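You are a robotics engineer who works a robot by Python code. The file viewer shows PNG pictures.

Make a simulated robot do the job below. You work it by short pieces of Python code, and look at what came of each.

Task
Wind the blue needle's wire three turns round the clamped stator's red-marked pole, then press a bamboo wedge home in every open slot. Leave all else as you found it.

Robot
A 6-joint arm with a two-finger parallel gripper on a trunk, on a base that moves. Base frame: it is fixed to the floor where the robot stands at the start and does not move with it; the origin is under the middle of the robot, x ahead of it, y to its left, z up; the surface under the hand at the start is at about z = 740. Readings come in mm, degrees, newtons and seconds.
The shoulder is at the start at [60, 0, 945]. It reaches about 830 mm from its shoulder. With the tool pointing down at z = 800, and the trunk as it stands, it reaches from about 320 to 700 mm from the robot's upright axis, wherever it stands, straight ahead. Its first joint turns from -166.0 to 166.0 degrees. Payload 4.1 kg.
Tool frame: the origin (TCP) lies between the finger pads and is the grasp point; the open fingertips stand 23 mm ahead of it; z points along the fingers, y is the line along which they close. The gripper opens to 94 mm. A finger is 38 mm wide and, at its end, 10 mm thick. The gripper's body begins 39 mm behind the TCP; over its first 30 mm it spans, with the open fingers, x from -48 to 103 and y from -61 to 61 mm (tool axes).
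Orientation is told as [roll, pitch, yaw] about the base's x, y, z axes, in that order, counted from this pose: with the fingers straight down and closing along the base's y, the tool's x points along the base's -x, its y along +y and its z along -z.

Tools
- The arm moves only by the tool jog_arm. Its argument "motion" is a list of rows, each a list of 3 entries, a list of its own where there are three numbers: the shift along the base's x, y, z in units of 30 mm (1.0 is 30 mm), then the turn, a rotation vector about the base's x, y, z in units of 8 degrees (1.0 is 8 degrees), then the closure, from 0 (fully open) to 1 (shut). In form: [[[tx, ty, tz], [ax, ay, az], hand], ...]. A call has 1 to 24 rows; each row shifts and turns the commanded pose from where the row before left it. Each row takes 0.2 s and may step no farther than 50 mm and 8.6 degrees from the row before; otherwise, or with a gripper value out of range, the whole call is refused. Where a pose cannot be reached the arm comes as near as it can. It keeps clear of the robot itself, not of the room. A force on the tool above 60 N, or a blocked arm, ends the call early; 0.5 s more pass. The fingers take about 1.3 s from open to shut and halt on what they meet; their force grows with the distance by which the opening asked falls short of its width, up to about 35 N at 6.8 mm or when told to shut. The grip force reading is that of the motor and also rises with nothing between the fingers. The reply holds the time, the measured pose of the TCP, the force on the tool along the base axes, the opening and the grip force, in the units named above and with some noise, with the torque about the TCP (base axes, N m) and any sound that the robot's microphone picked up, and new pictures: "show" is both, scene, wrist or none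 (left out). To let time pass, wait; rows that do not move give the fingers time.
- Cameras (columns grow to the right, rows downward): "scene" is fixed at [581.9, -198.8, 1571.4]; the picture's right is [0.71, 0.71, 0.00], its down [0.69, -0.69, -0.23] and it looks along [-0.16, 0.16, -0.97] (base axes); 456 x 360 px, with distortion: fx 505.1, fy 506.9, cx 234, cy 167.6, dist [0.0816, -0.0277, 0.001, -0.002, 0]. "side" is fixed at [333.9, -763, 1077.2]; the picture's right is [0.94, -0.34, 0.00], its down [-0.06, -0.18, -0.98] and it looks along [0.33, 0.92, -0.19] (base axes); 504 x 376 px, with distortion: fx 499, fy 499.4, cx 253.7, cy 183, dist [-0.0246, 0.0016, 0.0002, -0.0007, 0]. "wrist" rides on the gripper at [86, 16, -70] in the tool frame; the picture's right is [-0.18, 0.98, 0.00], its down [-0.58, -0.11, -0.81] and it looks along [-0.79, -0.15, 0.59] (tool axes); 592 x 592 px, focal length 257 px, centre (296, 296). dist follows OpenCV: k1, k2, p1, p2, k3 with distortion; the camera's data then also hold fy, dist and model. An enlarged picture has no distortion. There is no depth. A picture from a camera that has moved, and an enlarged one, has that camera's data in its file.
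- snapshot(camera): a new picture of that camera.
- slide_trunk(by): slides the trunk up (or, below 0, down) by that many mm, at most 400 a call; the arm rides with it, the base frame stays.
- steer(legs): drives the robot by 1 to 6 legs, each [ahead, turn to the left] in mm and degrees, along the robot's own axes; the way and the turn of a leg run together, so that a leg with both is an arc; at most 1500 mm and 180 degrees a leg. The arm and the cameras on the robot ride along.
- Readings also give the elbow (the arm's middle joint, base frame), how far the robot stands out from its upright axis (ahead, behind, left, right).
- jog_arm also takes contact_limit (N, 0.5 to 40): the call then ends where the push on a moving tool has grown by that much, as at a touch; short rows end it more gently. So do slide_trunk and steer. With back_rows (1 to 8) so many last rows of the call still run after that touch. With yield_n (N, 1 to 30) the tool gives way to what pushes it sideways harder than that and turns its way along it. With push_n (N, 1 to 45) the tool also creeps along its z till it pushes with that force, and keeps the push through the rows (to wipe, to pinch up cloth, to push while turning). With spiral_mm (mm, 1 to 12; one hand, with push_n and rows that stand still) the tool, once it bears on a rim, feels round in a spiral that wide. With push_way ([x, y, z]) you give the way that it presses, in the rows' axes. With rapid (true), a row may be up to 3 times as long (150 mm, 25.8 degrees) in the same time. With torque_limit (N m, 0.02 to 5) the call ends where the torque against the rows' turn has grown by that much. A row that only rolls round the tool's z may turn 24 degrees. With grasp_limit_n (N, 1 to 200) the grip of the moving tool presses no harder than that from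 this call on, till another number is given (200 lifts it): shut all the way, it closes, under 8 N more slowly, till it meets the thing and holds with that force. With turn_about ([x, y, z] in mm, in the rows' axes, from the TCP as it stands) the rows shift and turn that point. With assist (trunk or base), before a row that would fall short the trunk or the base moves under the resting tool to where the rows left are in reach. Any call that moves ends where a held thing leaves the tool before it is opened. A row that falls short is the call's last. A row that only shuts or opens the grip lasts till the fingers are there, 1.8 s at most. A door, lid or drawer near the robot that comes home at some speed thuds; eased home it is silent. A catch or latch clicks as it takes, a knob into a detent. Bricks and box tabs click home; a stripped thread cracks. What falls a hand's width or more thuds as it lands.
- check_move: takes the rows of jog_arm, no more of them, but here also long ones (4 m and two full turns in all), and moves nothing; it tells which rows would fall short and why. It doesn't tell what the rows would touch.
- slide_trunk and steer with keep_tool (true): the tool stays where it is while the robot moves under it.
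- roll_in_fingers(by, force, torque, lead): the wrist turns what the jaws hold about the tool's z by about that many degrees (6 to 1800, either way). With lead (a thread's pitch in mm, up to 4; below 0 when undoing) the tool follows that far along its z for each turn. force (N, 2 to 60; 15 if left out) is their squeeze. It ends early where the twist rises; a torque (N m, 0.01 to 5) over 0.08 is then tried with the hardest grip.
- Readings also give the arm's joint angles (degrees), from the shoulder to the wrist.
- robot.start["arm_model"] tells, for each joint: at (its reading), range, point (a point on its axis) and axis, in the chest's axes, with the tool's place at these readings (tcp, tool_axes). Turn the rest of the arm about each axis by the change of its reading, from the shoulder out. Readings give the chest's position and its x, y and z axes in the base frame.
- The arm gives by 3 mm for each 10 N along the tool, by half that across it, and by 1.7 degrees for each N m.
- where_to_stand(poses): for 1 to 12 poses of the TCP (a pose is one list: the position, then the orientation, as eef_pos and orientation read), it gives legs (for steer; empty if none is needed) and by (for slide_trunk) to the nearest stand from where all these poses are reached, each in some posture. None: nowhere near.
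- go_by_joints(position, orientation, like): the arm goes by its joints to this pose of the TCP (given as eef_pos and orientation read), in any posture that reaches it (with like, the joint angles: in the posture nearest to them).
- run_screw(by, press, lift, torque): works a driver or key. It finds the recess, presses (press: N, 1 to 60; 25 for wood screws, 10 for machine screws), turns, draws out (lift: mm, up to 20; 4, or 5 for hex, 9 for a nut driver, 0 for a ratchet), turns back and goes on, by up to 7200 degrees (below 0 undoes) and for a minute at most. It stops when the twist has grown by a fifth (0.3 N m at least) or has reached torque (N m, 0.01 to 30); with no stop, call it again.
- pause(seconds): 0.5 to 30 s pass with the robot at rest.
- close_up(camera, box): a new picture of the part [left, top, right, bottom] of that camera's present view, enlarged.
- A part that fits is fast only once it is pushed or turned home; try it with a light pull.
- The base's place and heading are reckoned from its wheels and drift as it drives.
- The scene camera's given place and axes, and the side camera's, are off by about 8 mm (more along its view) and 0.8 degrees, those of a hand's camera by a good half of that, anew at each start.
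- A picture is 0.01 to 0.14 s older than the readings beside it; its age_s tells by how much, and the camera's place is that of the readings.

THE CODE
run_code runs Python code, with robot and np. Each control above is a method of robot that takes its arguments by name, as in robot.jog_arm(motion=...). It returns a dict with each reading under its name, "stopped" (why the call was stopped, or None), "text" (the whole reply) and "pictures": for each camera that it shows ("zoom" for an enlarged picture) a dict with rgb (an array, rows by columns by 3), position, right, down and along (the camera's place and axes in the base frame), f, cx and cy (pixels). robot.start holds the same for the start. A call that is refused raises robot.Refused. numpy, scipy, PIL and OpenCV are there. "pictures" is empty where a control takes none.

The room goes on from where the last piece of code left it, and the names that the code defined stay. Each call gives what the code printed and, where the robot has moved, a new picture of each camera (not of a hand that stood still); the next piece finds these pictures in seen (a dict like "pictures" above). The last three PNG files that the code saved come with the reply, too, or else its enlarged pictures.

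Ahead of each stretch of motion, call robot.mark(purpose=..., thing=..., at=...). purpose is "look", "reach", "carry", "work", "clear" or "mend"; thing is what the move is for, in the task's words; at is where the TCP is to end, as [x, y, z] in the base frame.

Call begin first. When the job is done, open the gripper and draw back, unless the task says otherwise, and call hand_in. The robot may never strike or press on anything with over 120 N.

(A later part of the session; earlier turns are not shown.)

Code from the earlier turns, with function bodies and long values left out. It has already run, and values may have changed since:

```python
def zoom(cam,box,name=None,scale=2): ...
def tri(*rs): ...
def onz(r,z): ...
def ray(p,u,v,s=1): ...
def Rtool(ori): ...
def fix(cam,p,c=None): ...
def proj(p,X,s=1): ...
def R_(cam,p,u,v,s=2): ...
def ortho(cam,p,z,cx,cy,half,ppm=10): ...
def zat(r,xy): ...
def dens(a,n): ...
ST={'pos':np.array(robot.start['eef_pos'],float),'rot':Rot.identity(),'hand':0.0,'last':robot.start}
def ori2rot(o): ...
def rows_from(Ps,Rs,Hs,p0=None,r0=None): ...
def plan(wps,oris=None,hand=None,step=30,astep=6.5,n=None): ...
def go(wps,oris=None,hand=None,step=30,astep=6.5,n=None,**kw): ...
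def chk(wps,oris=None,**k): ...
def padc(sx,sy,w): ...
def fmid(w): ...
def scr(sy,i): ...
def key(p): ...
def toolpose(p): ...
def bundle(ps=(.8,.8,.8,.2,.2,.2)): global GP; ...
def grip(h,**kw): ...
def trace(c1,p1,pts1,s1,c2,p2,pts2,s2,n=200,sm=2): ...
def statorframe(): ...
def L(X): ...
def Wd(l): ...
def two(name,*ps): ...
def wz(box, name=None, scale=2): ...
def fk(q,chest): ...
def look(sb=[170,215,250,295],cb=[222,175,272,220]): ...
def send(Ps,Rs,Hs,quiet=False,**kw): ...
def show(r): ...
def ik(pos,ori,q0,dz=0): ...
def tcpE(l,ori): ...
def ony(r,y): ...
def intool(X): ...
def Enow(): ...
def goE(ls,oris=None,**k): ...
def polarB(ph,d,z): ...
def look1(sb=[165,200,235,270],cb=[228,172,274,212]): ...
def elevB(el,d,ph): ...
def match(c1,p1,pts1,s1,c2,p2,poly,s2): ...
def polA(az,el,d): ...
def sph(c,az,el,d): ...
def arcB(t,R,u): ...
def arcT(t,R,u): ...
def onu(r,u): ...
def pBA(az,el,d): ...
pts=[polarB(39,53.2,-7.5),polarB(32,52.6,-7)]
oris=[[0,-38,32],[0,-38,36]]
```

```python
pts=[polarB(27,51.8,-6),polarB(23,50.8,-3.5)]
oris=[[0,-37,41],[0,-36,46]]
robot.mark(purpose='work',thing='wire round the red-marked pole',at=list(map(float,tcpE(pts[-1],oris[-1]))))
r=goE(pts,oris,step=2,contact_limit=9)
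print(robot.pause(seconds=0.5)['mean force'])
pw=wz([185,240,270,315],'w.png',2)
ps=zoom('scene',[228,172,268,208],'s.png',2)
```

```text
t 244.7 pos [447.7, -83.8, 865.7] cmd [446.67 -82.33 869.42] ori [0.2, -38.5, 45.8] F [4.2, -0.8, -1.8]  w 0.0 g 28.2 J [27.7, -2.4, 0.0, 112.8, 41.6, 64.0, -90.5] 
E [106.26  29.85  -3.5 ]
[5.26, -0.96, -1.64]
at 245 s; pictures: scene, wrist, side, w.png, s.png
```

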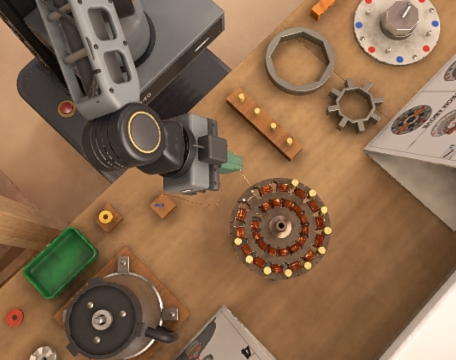

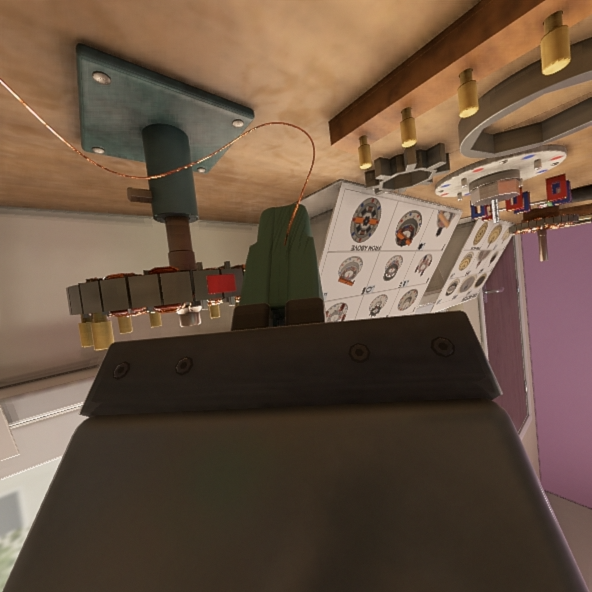

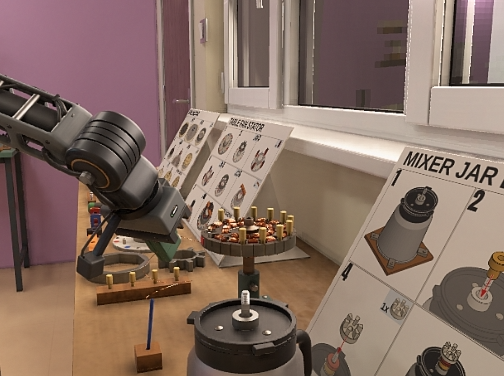

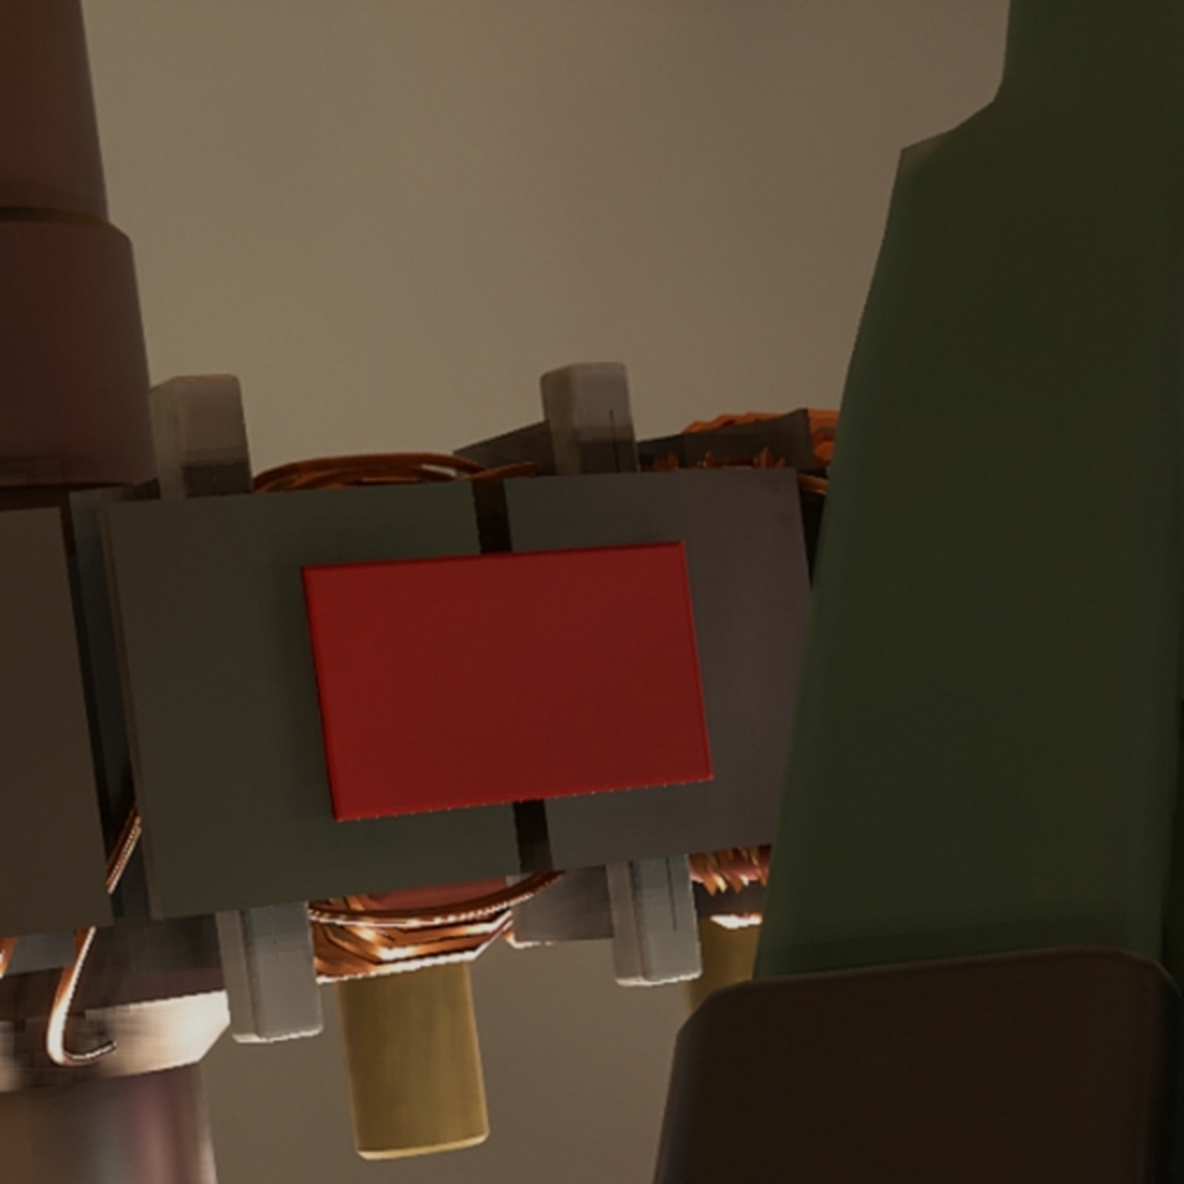

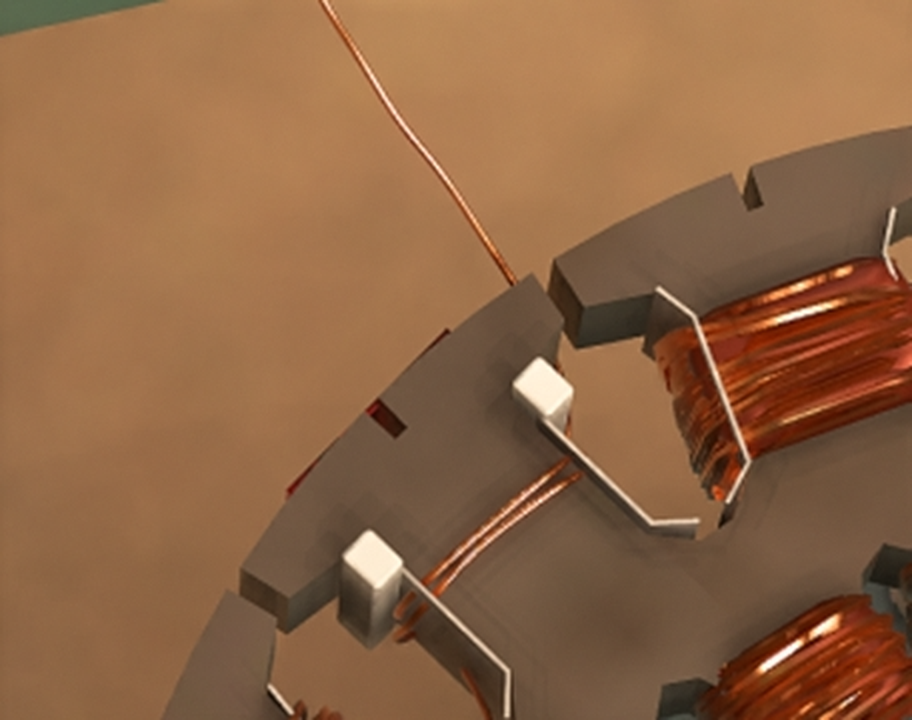

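```python
P2=np.array([59.5,10,-16.5])
def pP2(el,d,ph): return list(P2+d*np.array([np.cos(np.radians(el))*np.cos(np.radians(ph)),np.cos(np.radians(el))*np.sin(np.radians(ph)),np.sin(np.radians(el))]))
pts=[pP2(26,52.2,23),pP2(38,52.0,23),pP2(50,51.8,24)]
oris=[[0,-31,46],[0,-25,46],[0,-19,46]]
robot.mark(purpose='work',thing='wire round the red-marked pole',at=list(map(float,tcpE(pts[-1],oris[-1]))))
r=goE(pts,oris,step=3,contact_limit=8)
print(robot.pause(seconds=0.5)['mean force'])
pw=wz([185,200,300,315],'w.png',2)
a,b=look1()
```

```text
t 248.6 pos [464.1, -89.8, 899.7] cmd [463.47 -88.34 902.86] ori [0.2, -21.3, 46.2] F [3.5, -0.7, -3.1]  w 0.0 g 27.8 J [20.9, 1.9, 0.0, 97.9, 20.7, 72.8, -71.9] 
E [89.92 23.54 23.18]
[1.93, -0.63, -3.93]
at 249 s; pictures: scene, wrist, side, w.png, a.png
```

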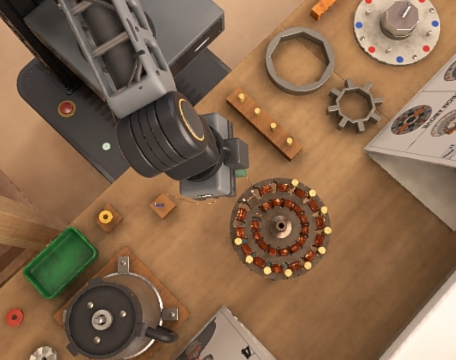

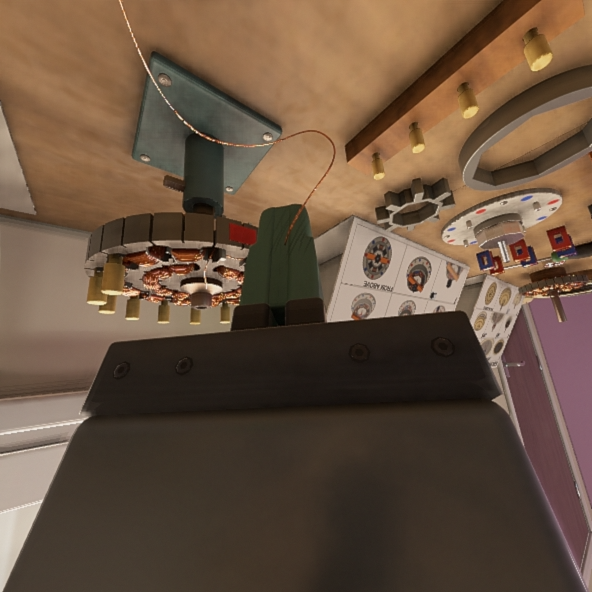

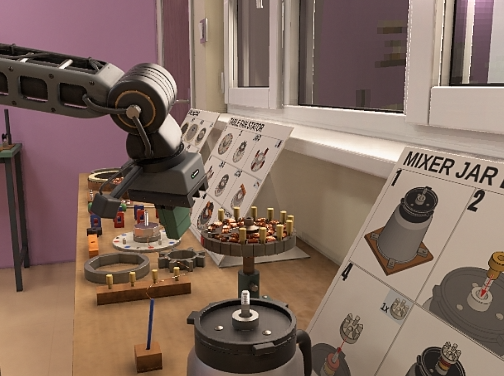

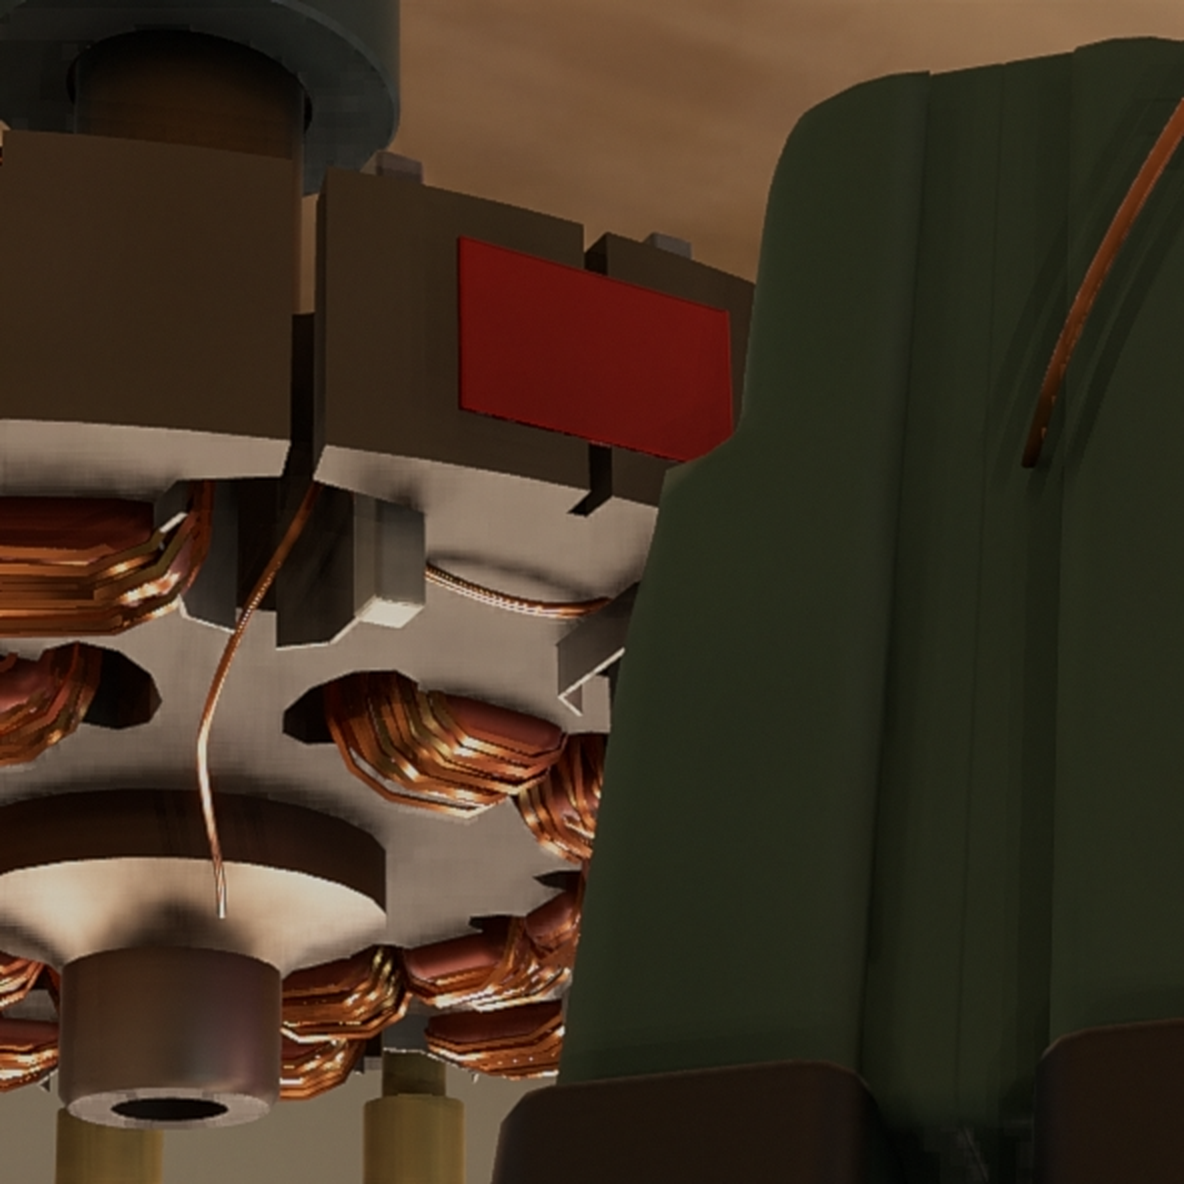

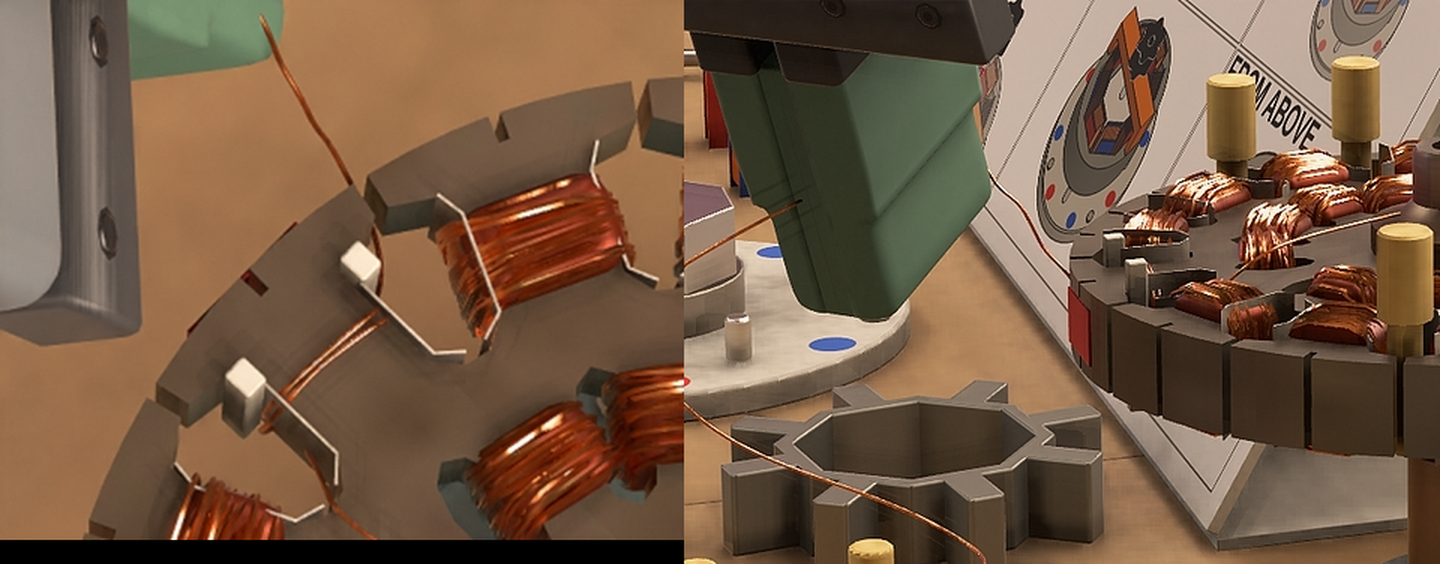

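```python
pts=[pP2(65,52.6,24),pP2(80,53.8,26),[57,14,38],[49,10,37.5]]
oris=[[0,-12,46],[0,-6,46],[0,-2,46],[0,0,46]]
robot.mark(purpose='work',thing='wire round the red-marked pole',at=list(map(float,tcpE(pts[-1],oris[-1]))))
r=goE(pts,oris,step=4,contact_limit=7)
print(robot.pause(seconds=0.5)['mean force'])
pw=wz([200,150,340,290],'w.png',2)
a,b=look1()
```

```text
t 252.7 pos [505.2, -100.8, 919.9] cmd [505.8  -99.97 924.08] ori [0.3, -2.4, 46.2] F [-1.2, 0.1, -8.3]  w 0.0 g 27.9 J [13.6, 14.9, 0.0, 76.1, 2.3, 88.0, -59.9] stopped in row 14: the force on the tool changed by as much as was asked; the commanded po
E [49.56 10.33 37.51]
[-2.32, 0.15, -8.82]
at 256 s; pictures: scene, wrist, side, w.png, a.png
```

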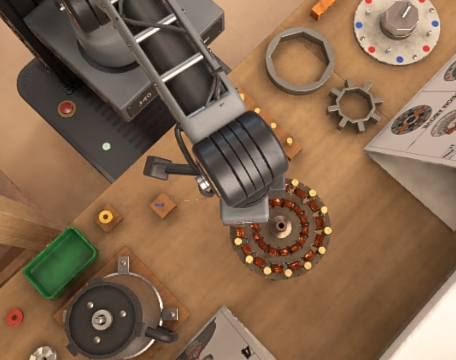

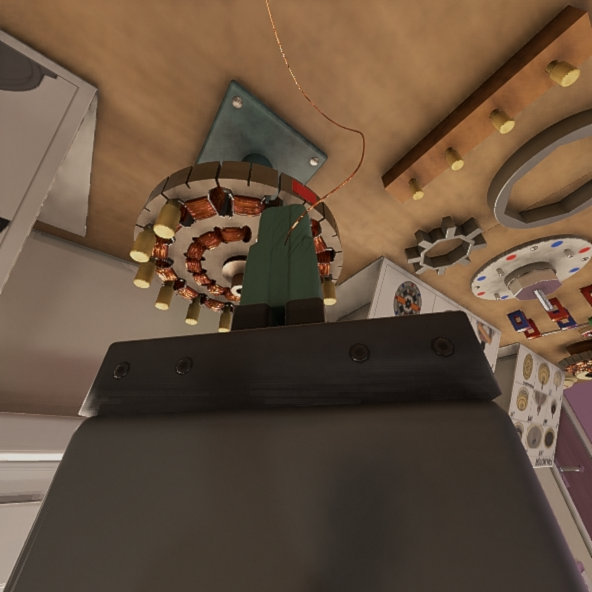

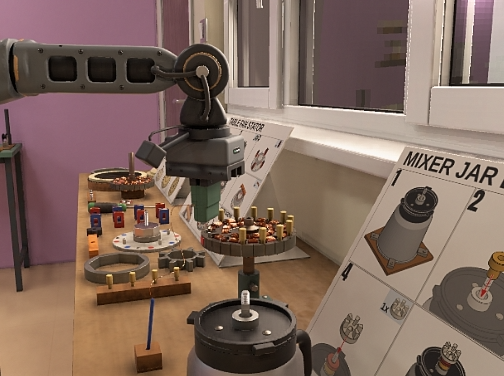

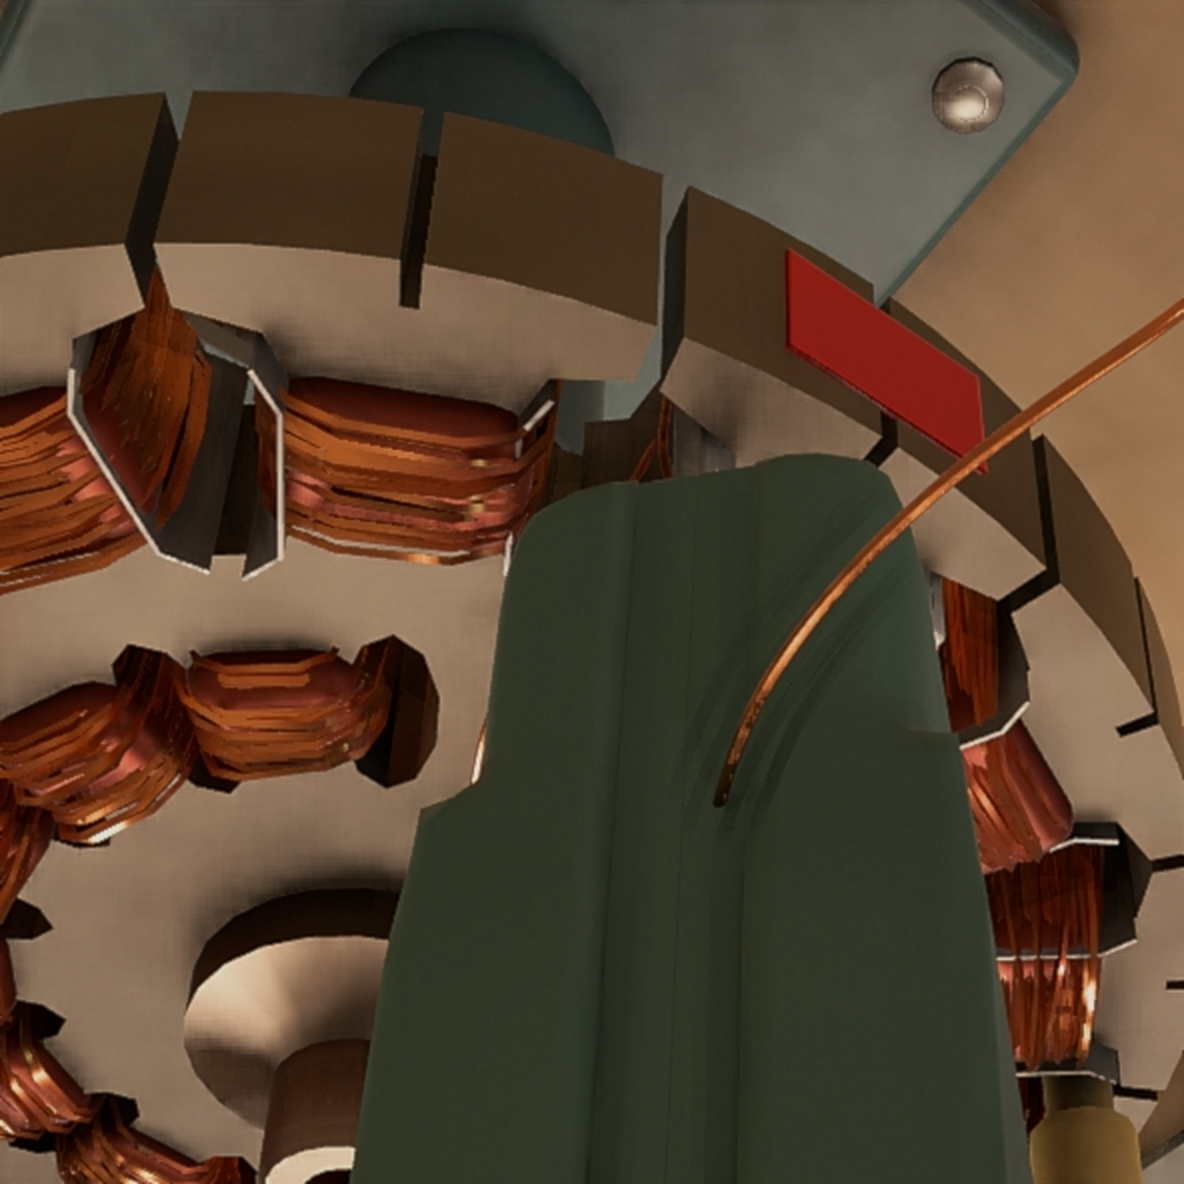

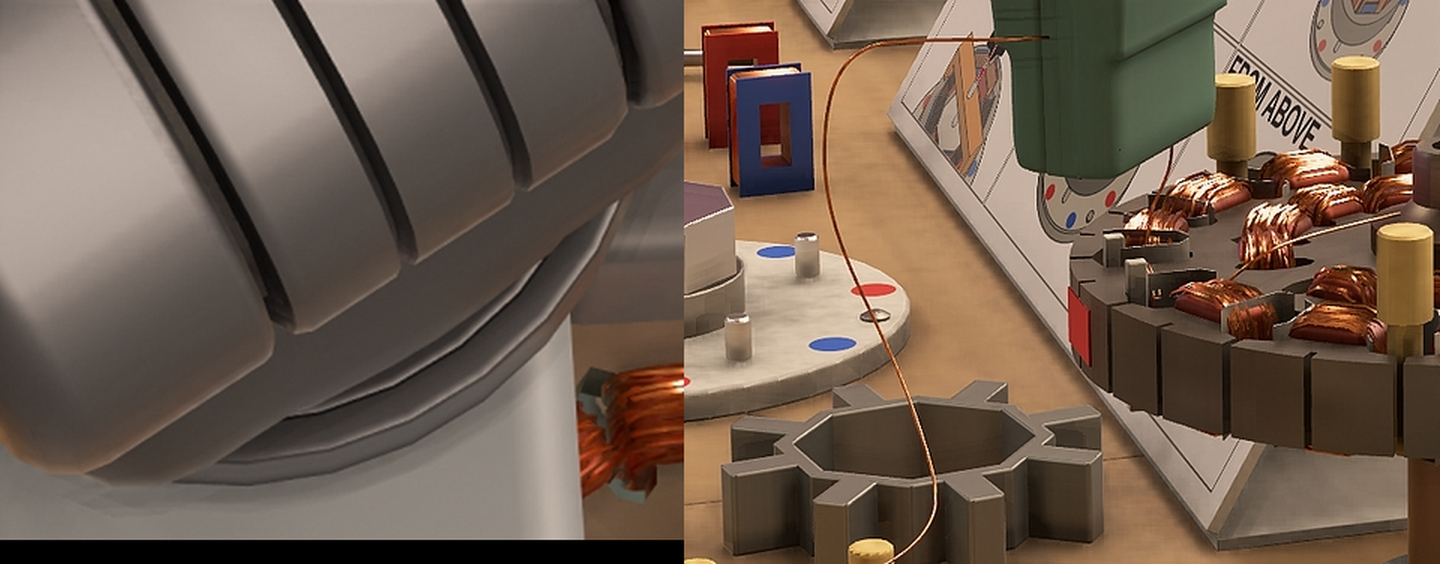

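```python
T0=np.array([55,7.5,0])
def pT(az,el,d): return list(T0+d*np.array([np.cos(np.radians(el))*np.cos(np.radians(az)),np.cos(np.radians(el))*np.sin(np.radians(az)),np.sin(np.radians(el))]))
pts=[pT(-105,70,36.6),pT(-95,50,36.6),pT(-75,35,37),pT(-52,19,38),pT(-44,4,39)]
print(np.round(pts,1))
oris=[[0,0,46]]*2+[[0,-3,46],[0,-8,46],[0,-12,46]]
robot.mark(purpose='work',thing='wire round the red-marked pole',at=list(map(float,tcpE(pts[-1],oris[-1]))))
r=goE(pts,oris,step=4.5,contact_limit=14)
print(robot.pause(seconds=0.5)['mean force'])
pw=wz([200,200,340,320],'w.png',2)
a,b=look1()
```

```text
[[ 51.8  -4.6  34.4]
 [ 52.9 -15.9  28. ]
 [ 62.8 -21.8  21.2]
 [ 77.1 -20.8  12.4]
 [ 83.  -19.5   2.7]]
t 260.5 pos [470.6, -131.4, 885.6] cmd [ 470.26 -130.87  885.06] ori [-0.1, -15.0, 46.3] F [5.0, 6.2, 0.3]  w 0.0 g 27.6 J [23.3, 7.1, 0.0, 93.1, 14.5, 74.9, -72.8] 
E [ 82.99 -19.53   2.72]
[5.11, 5.96, -0.44]
at 261 s; pictures: scene, wrist, side, w.png, a.png
```

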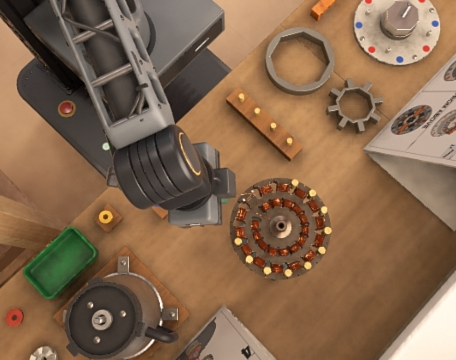

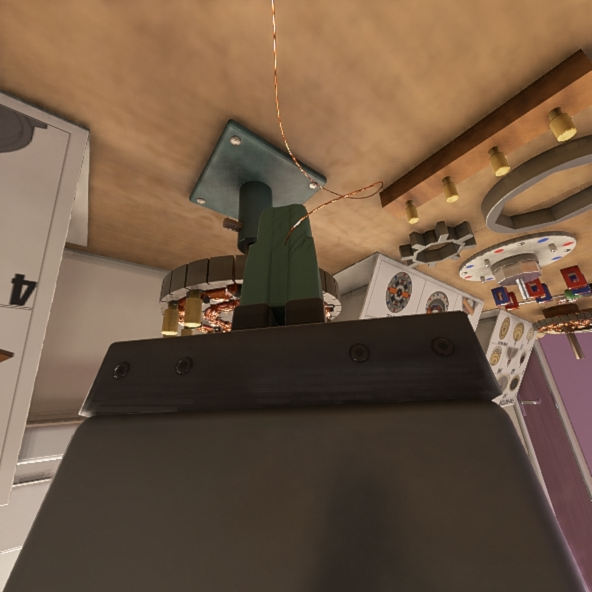

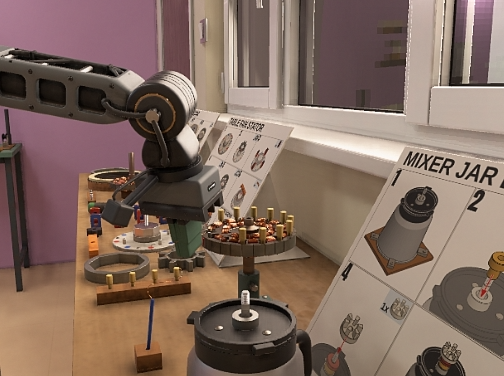

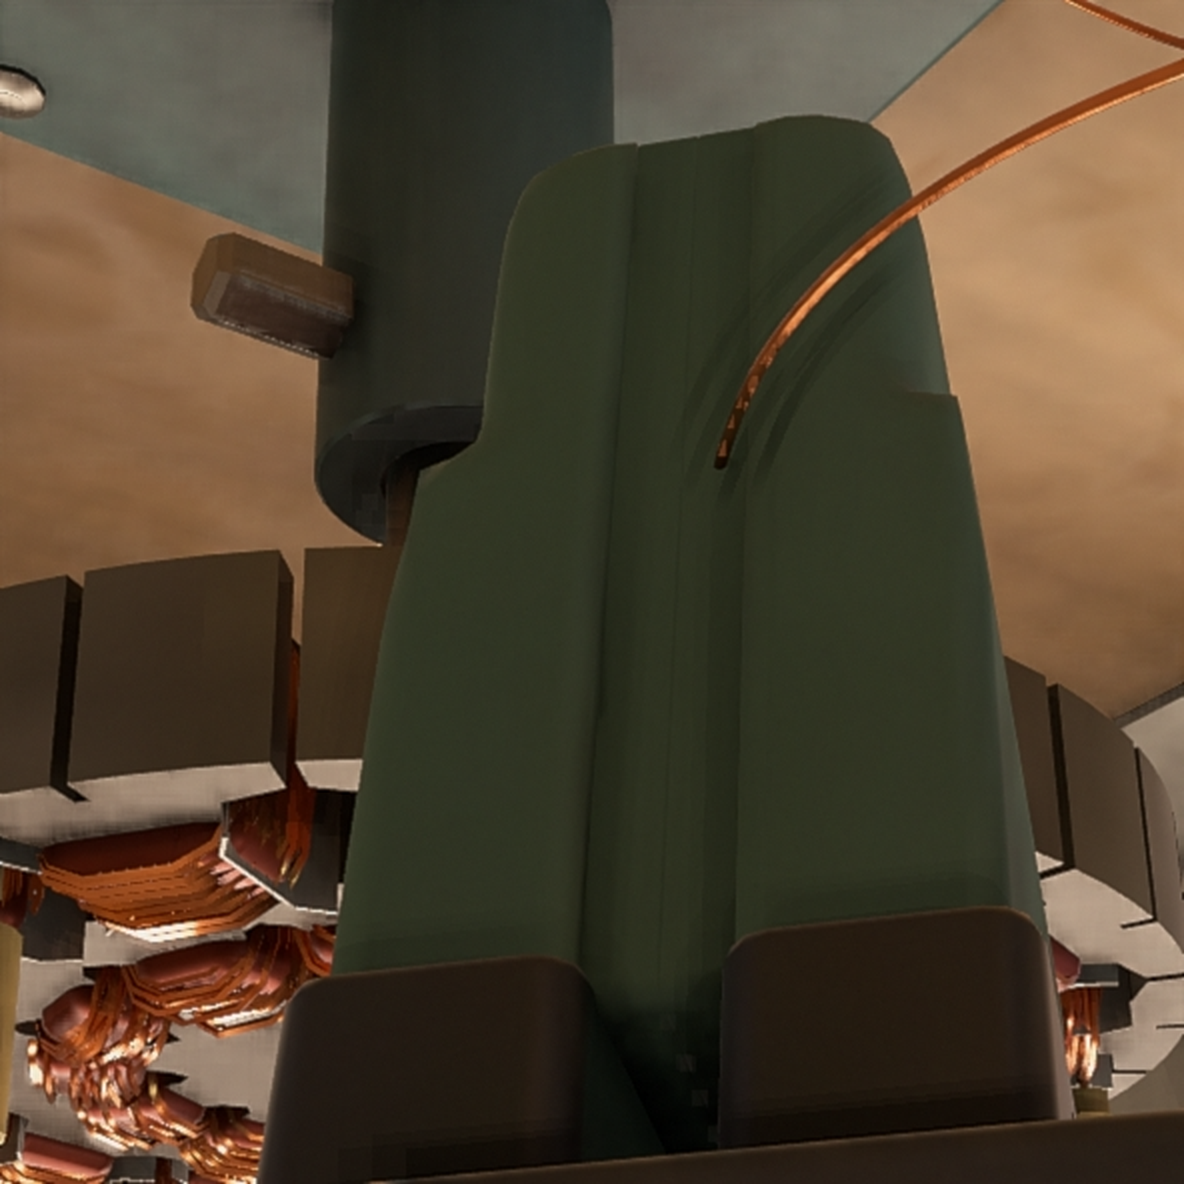

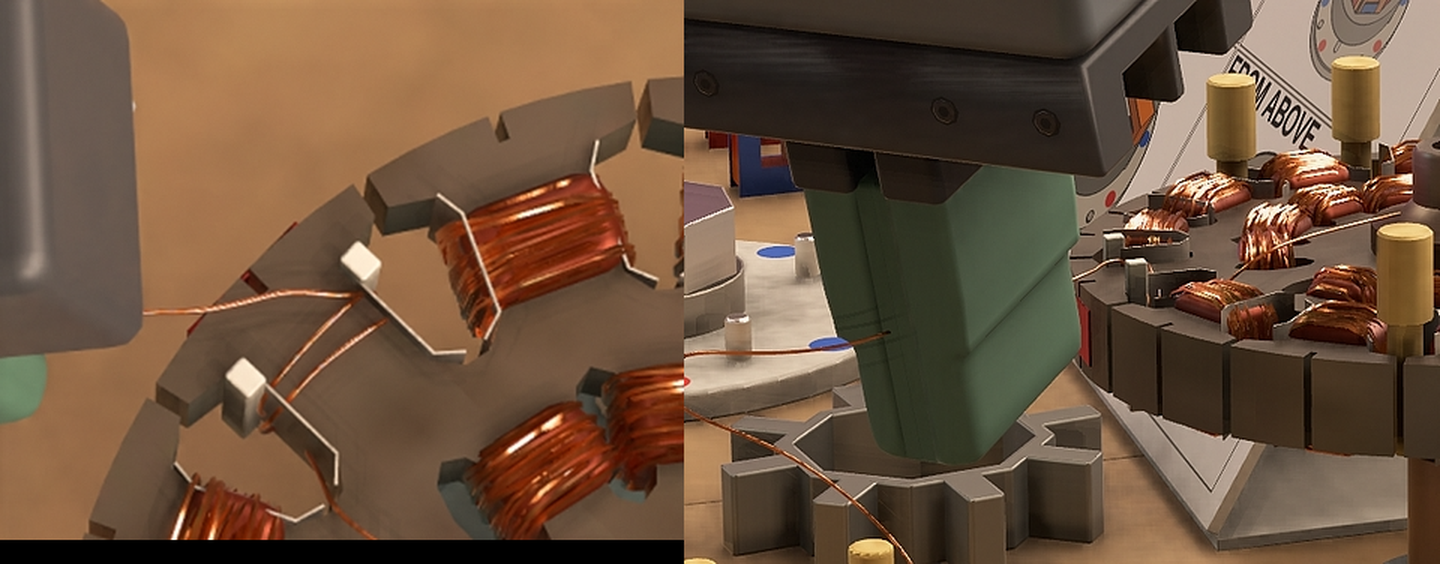

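```python
e=pT(-46,3,35.5)
robot.mark(purpose='clear',thing='wire',at=list(map(float,tcpE(e,[0,-12,46]))))
r=goE([e],[[0,-12,46]],step=2)
r=grip(1-16/94)
a,b=look1(sb=[130,190,250,330],cb=[200,160,280,225])
```

```text
t 261.8 pos [472.9, -130.1, 884.9] cmd [ 473.65 -129.4   884.19] ori [-0.1, -14.9, 46.3] F [1.1, 1.6, 0.5]  w 0.0 g 27.5 J [23.1, 7.4, 0.0, 92.7, 14.4, 74.9, -72.6] 
E [ 79.63 -18.     1.86]
t 262.9 pos [473.2, -129.7, 884.6] cmd [ 473.65 -129.4   884.19] ori [-0.2, -14.9, 46.3] F [1.5, 1.6, -0.5] [1.22, 1.36, 0.11] w 15.9 g 0.0 J [23.1, 7.4, 0.0, 92.8, 14.4, 74.7, -72.6]
at 263 s; pictures: scene, wrist, side, a.png
```

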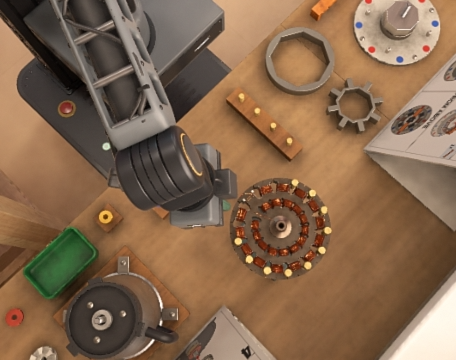

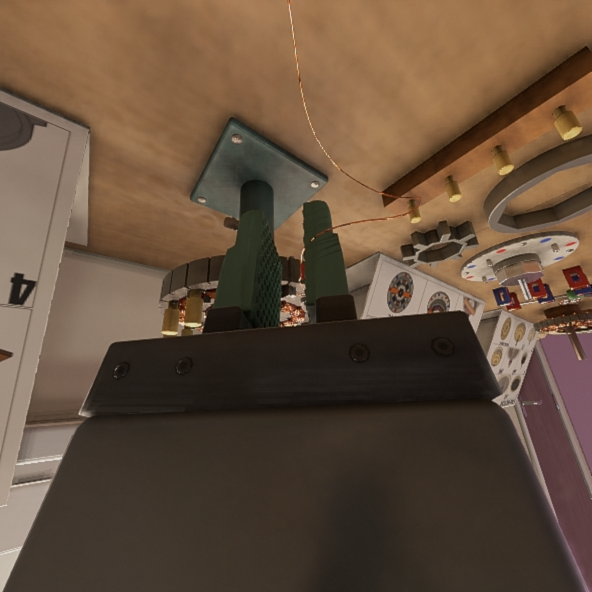

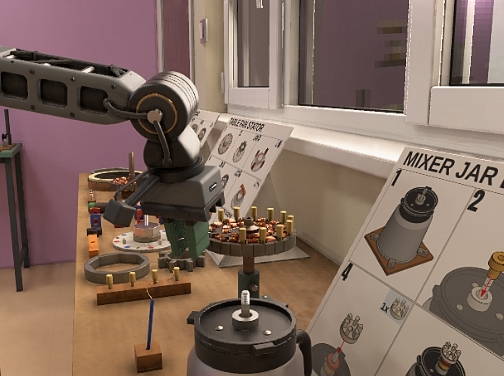

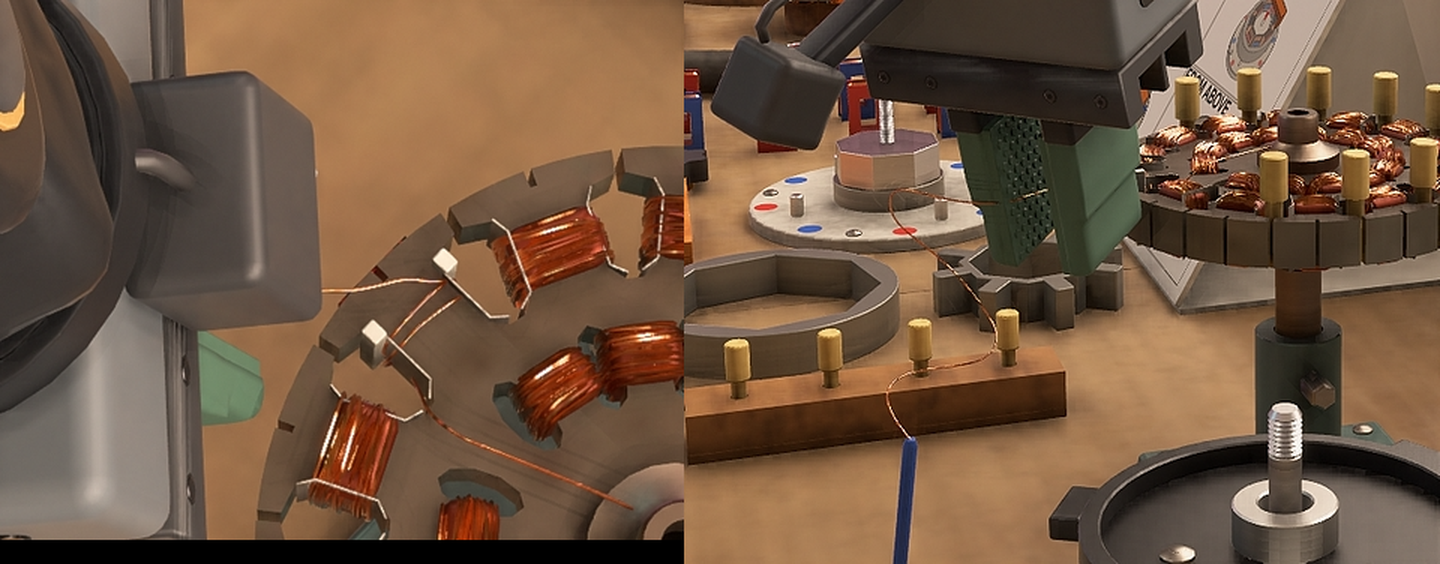

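```python
p1=ST['pos']+Rtool([0,-12,46])@np.array([0,14,0])+np.array([0,0,4])
robot.mark(purpose='clear',thing='wire',at=list(map(float,p1)))
r=go([p1],[[0,-12,46]],hand=1-30/94,step=4)
a,b=look1(sb=[130,190,250,330],cb=[200,160,280,225])
```

```text
t 264.4 pos [464.7, -119.4, 886.7] cmd [ 463.58 -119.68  888.19] ori [-0.3, -15.1, 46.2] F [5.7, 3.3, -0.5]  w 29.7 g 0.0 J [22.4, 5.1, 0.0, 95.5, 14.4, 74.0, -71.8]
at 264 s; pictures: scene, wrist, side, a.png
```

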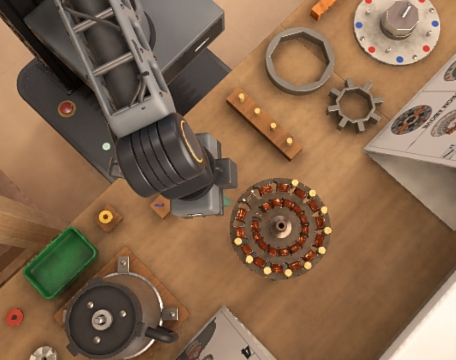

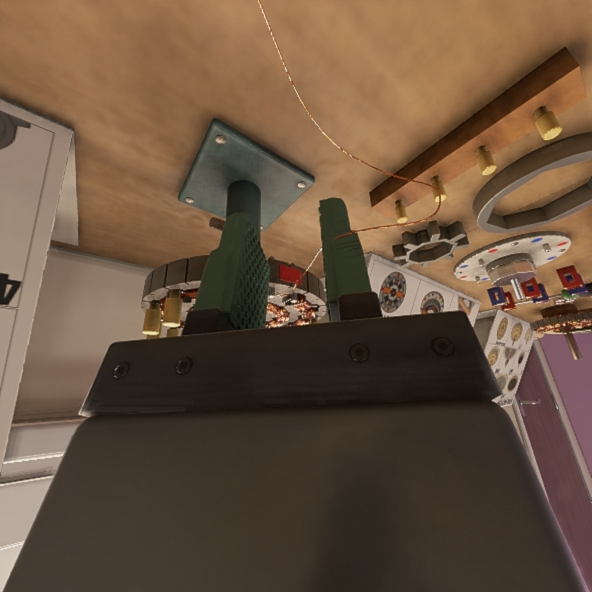

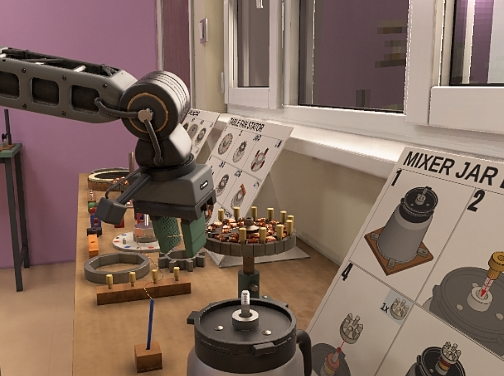

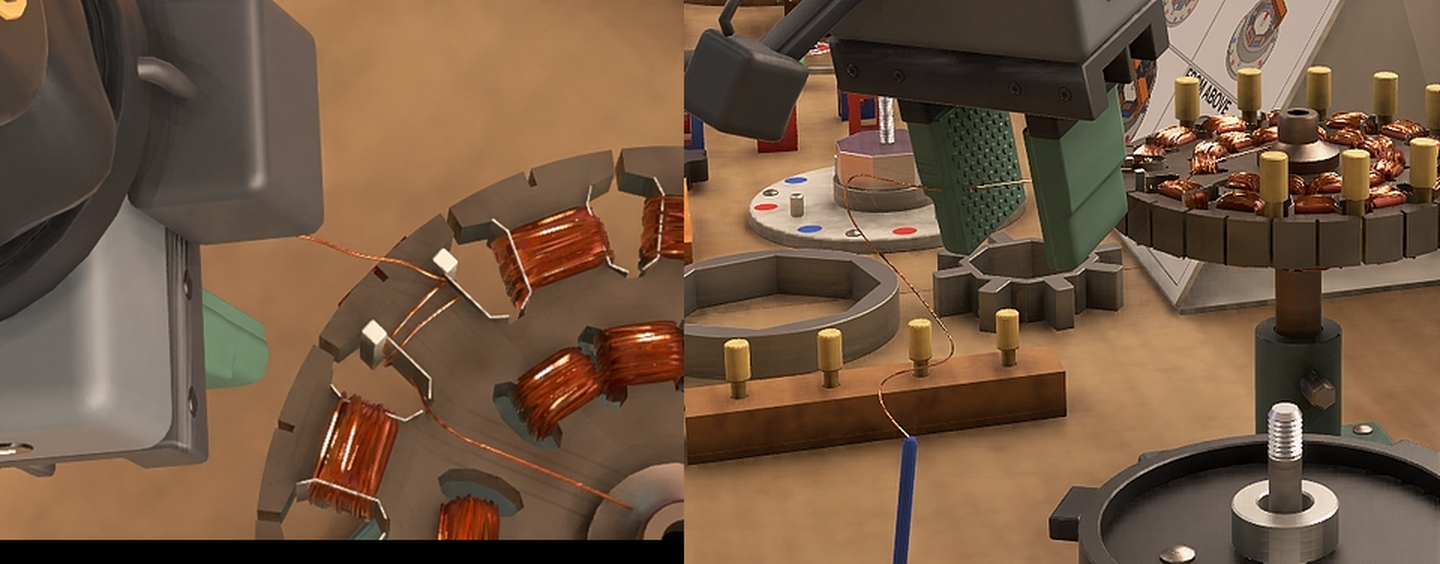

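```python
pw=wz([285,190,385,290],'w.png',2)
pc=zoom('side',[140,205,200,260],'c.png',2)
```

```text
at 264 s; pictures: w.png, c.png
```

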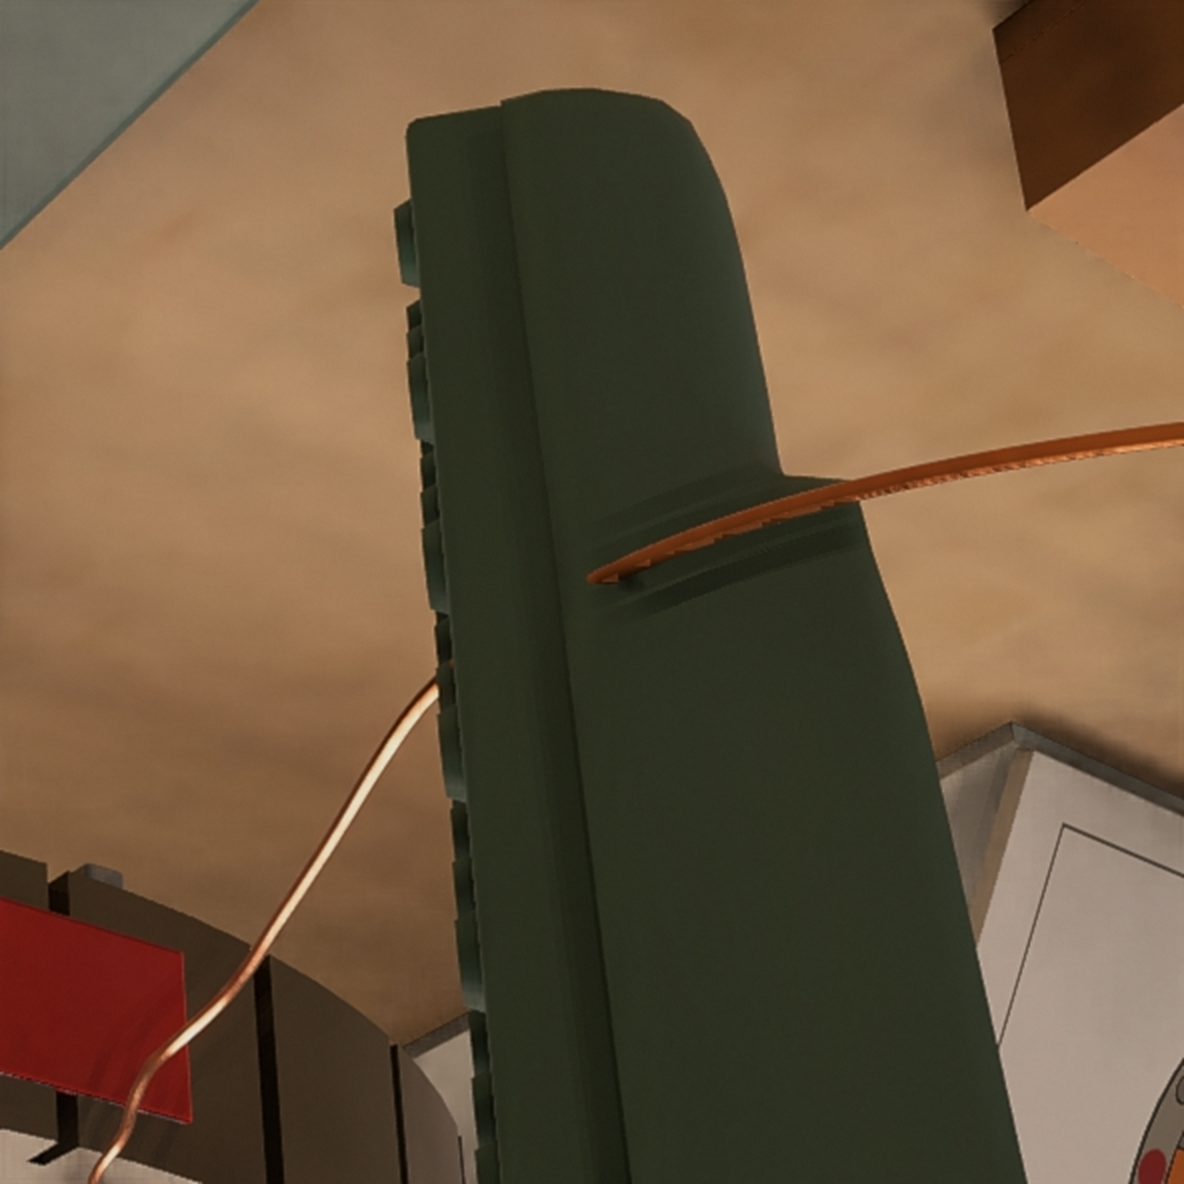

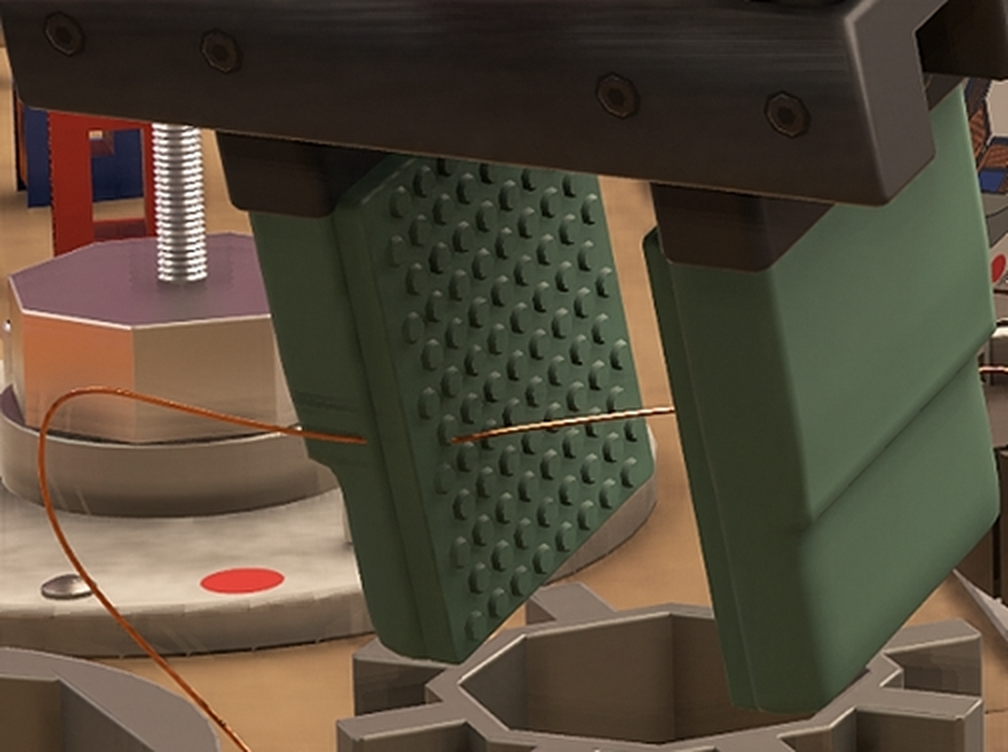

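```python
r=robot.pause(seconds=1.0);print(r['text'])
pw=wz([200,150,460,330],'w.png',2)
pc=zoom('side',[140,205,200,260],'c.png',1)
```

```text
clock: 265.4
eef_pos: [464.6, -119.4, 886.8]
orientation: [-0.3, -15.1, 46.2]
force: [7.6, 2.7, -1.0]
mean force: [6.53, 2.88, -0.81]
moment: [0.01, -0.03, -0.1]
width: 29.7
grip_force: 0.1
joint angles: [22.3, 5.1, 0.0, 95.5, 14.4, 74.0, -71.8]
elbow: [119.1, -24.1, 1082.7]
trunk travel left (down, up): [-205.0, 385.0]
robot x, y, heading: [-1.6, -0.8, 0.1]
stands out: [510.0, 255.0, 268.0, 268.0]
chest position: [0.1, 0.2, 775.9]
chest axes: [[1.0, 0.0, -0.0006], [0.0, 1.0, -0.0003], [0.0006, 0.0003, 1.0]]
at 265 s; pictures: scene, wrist, side, w.png, c.png
```

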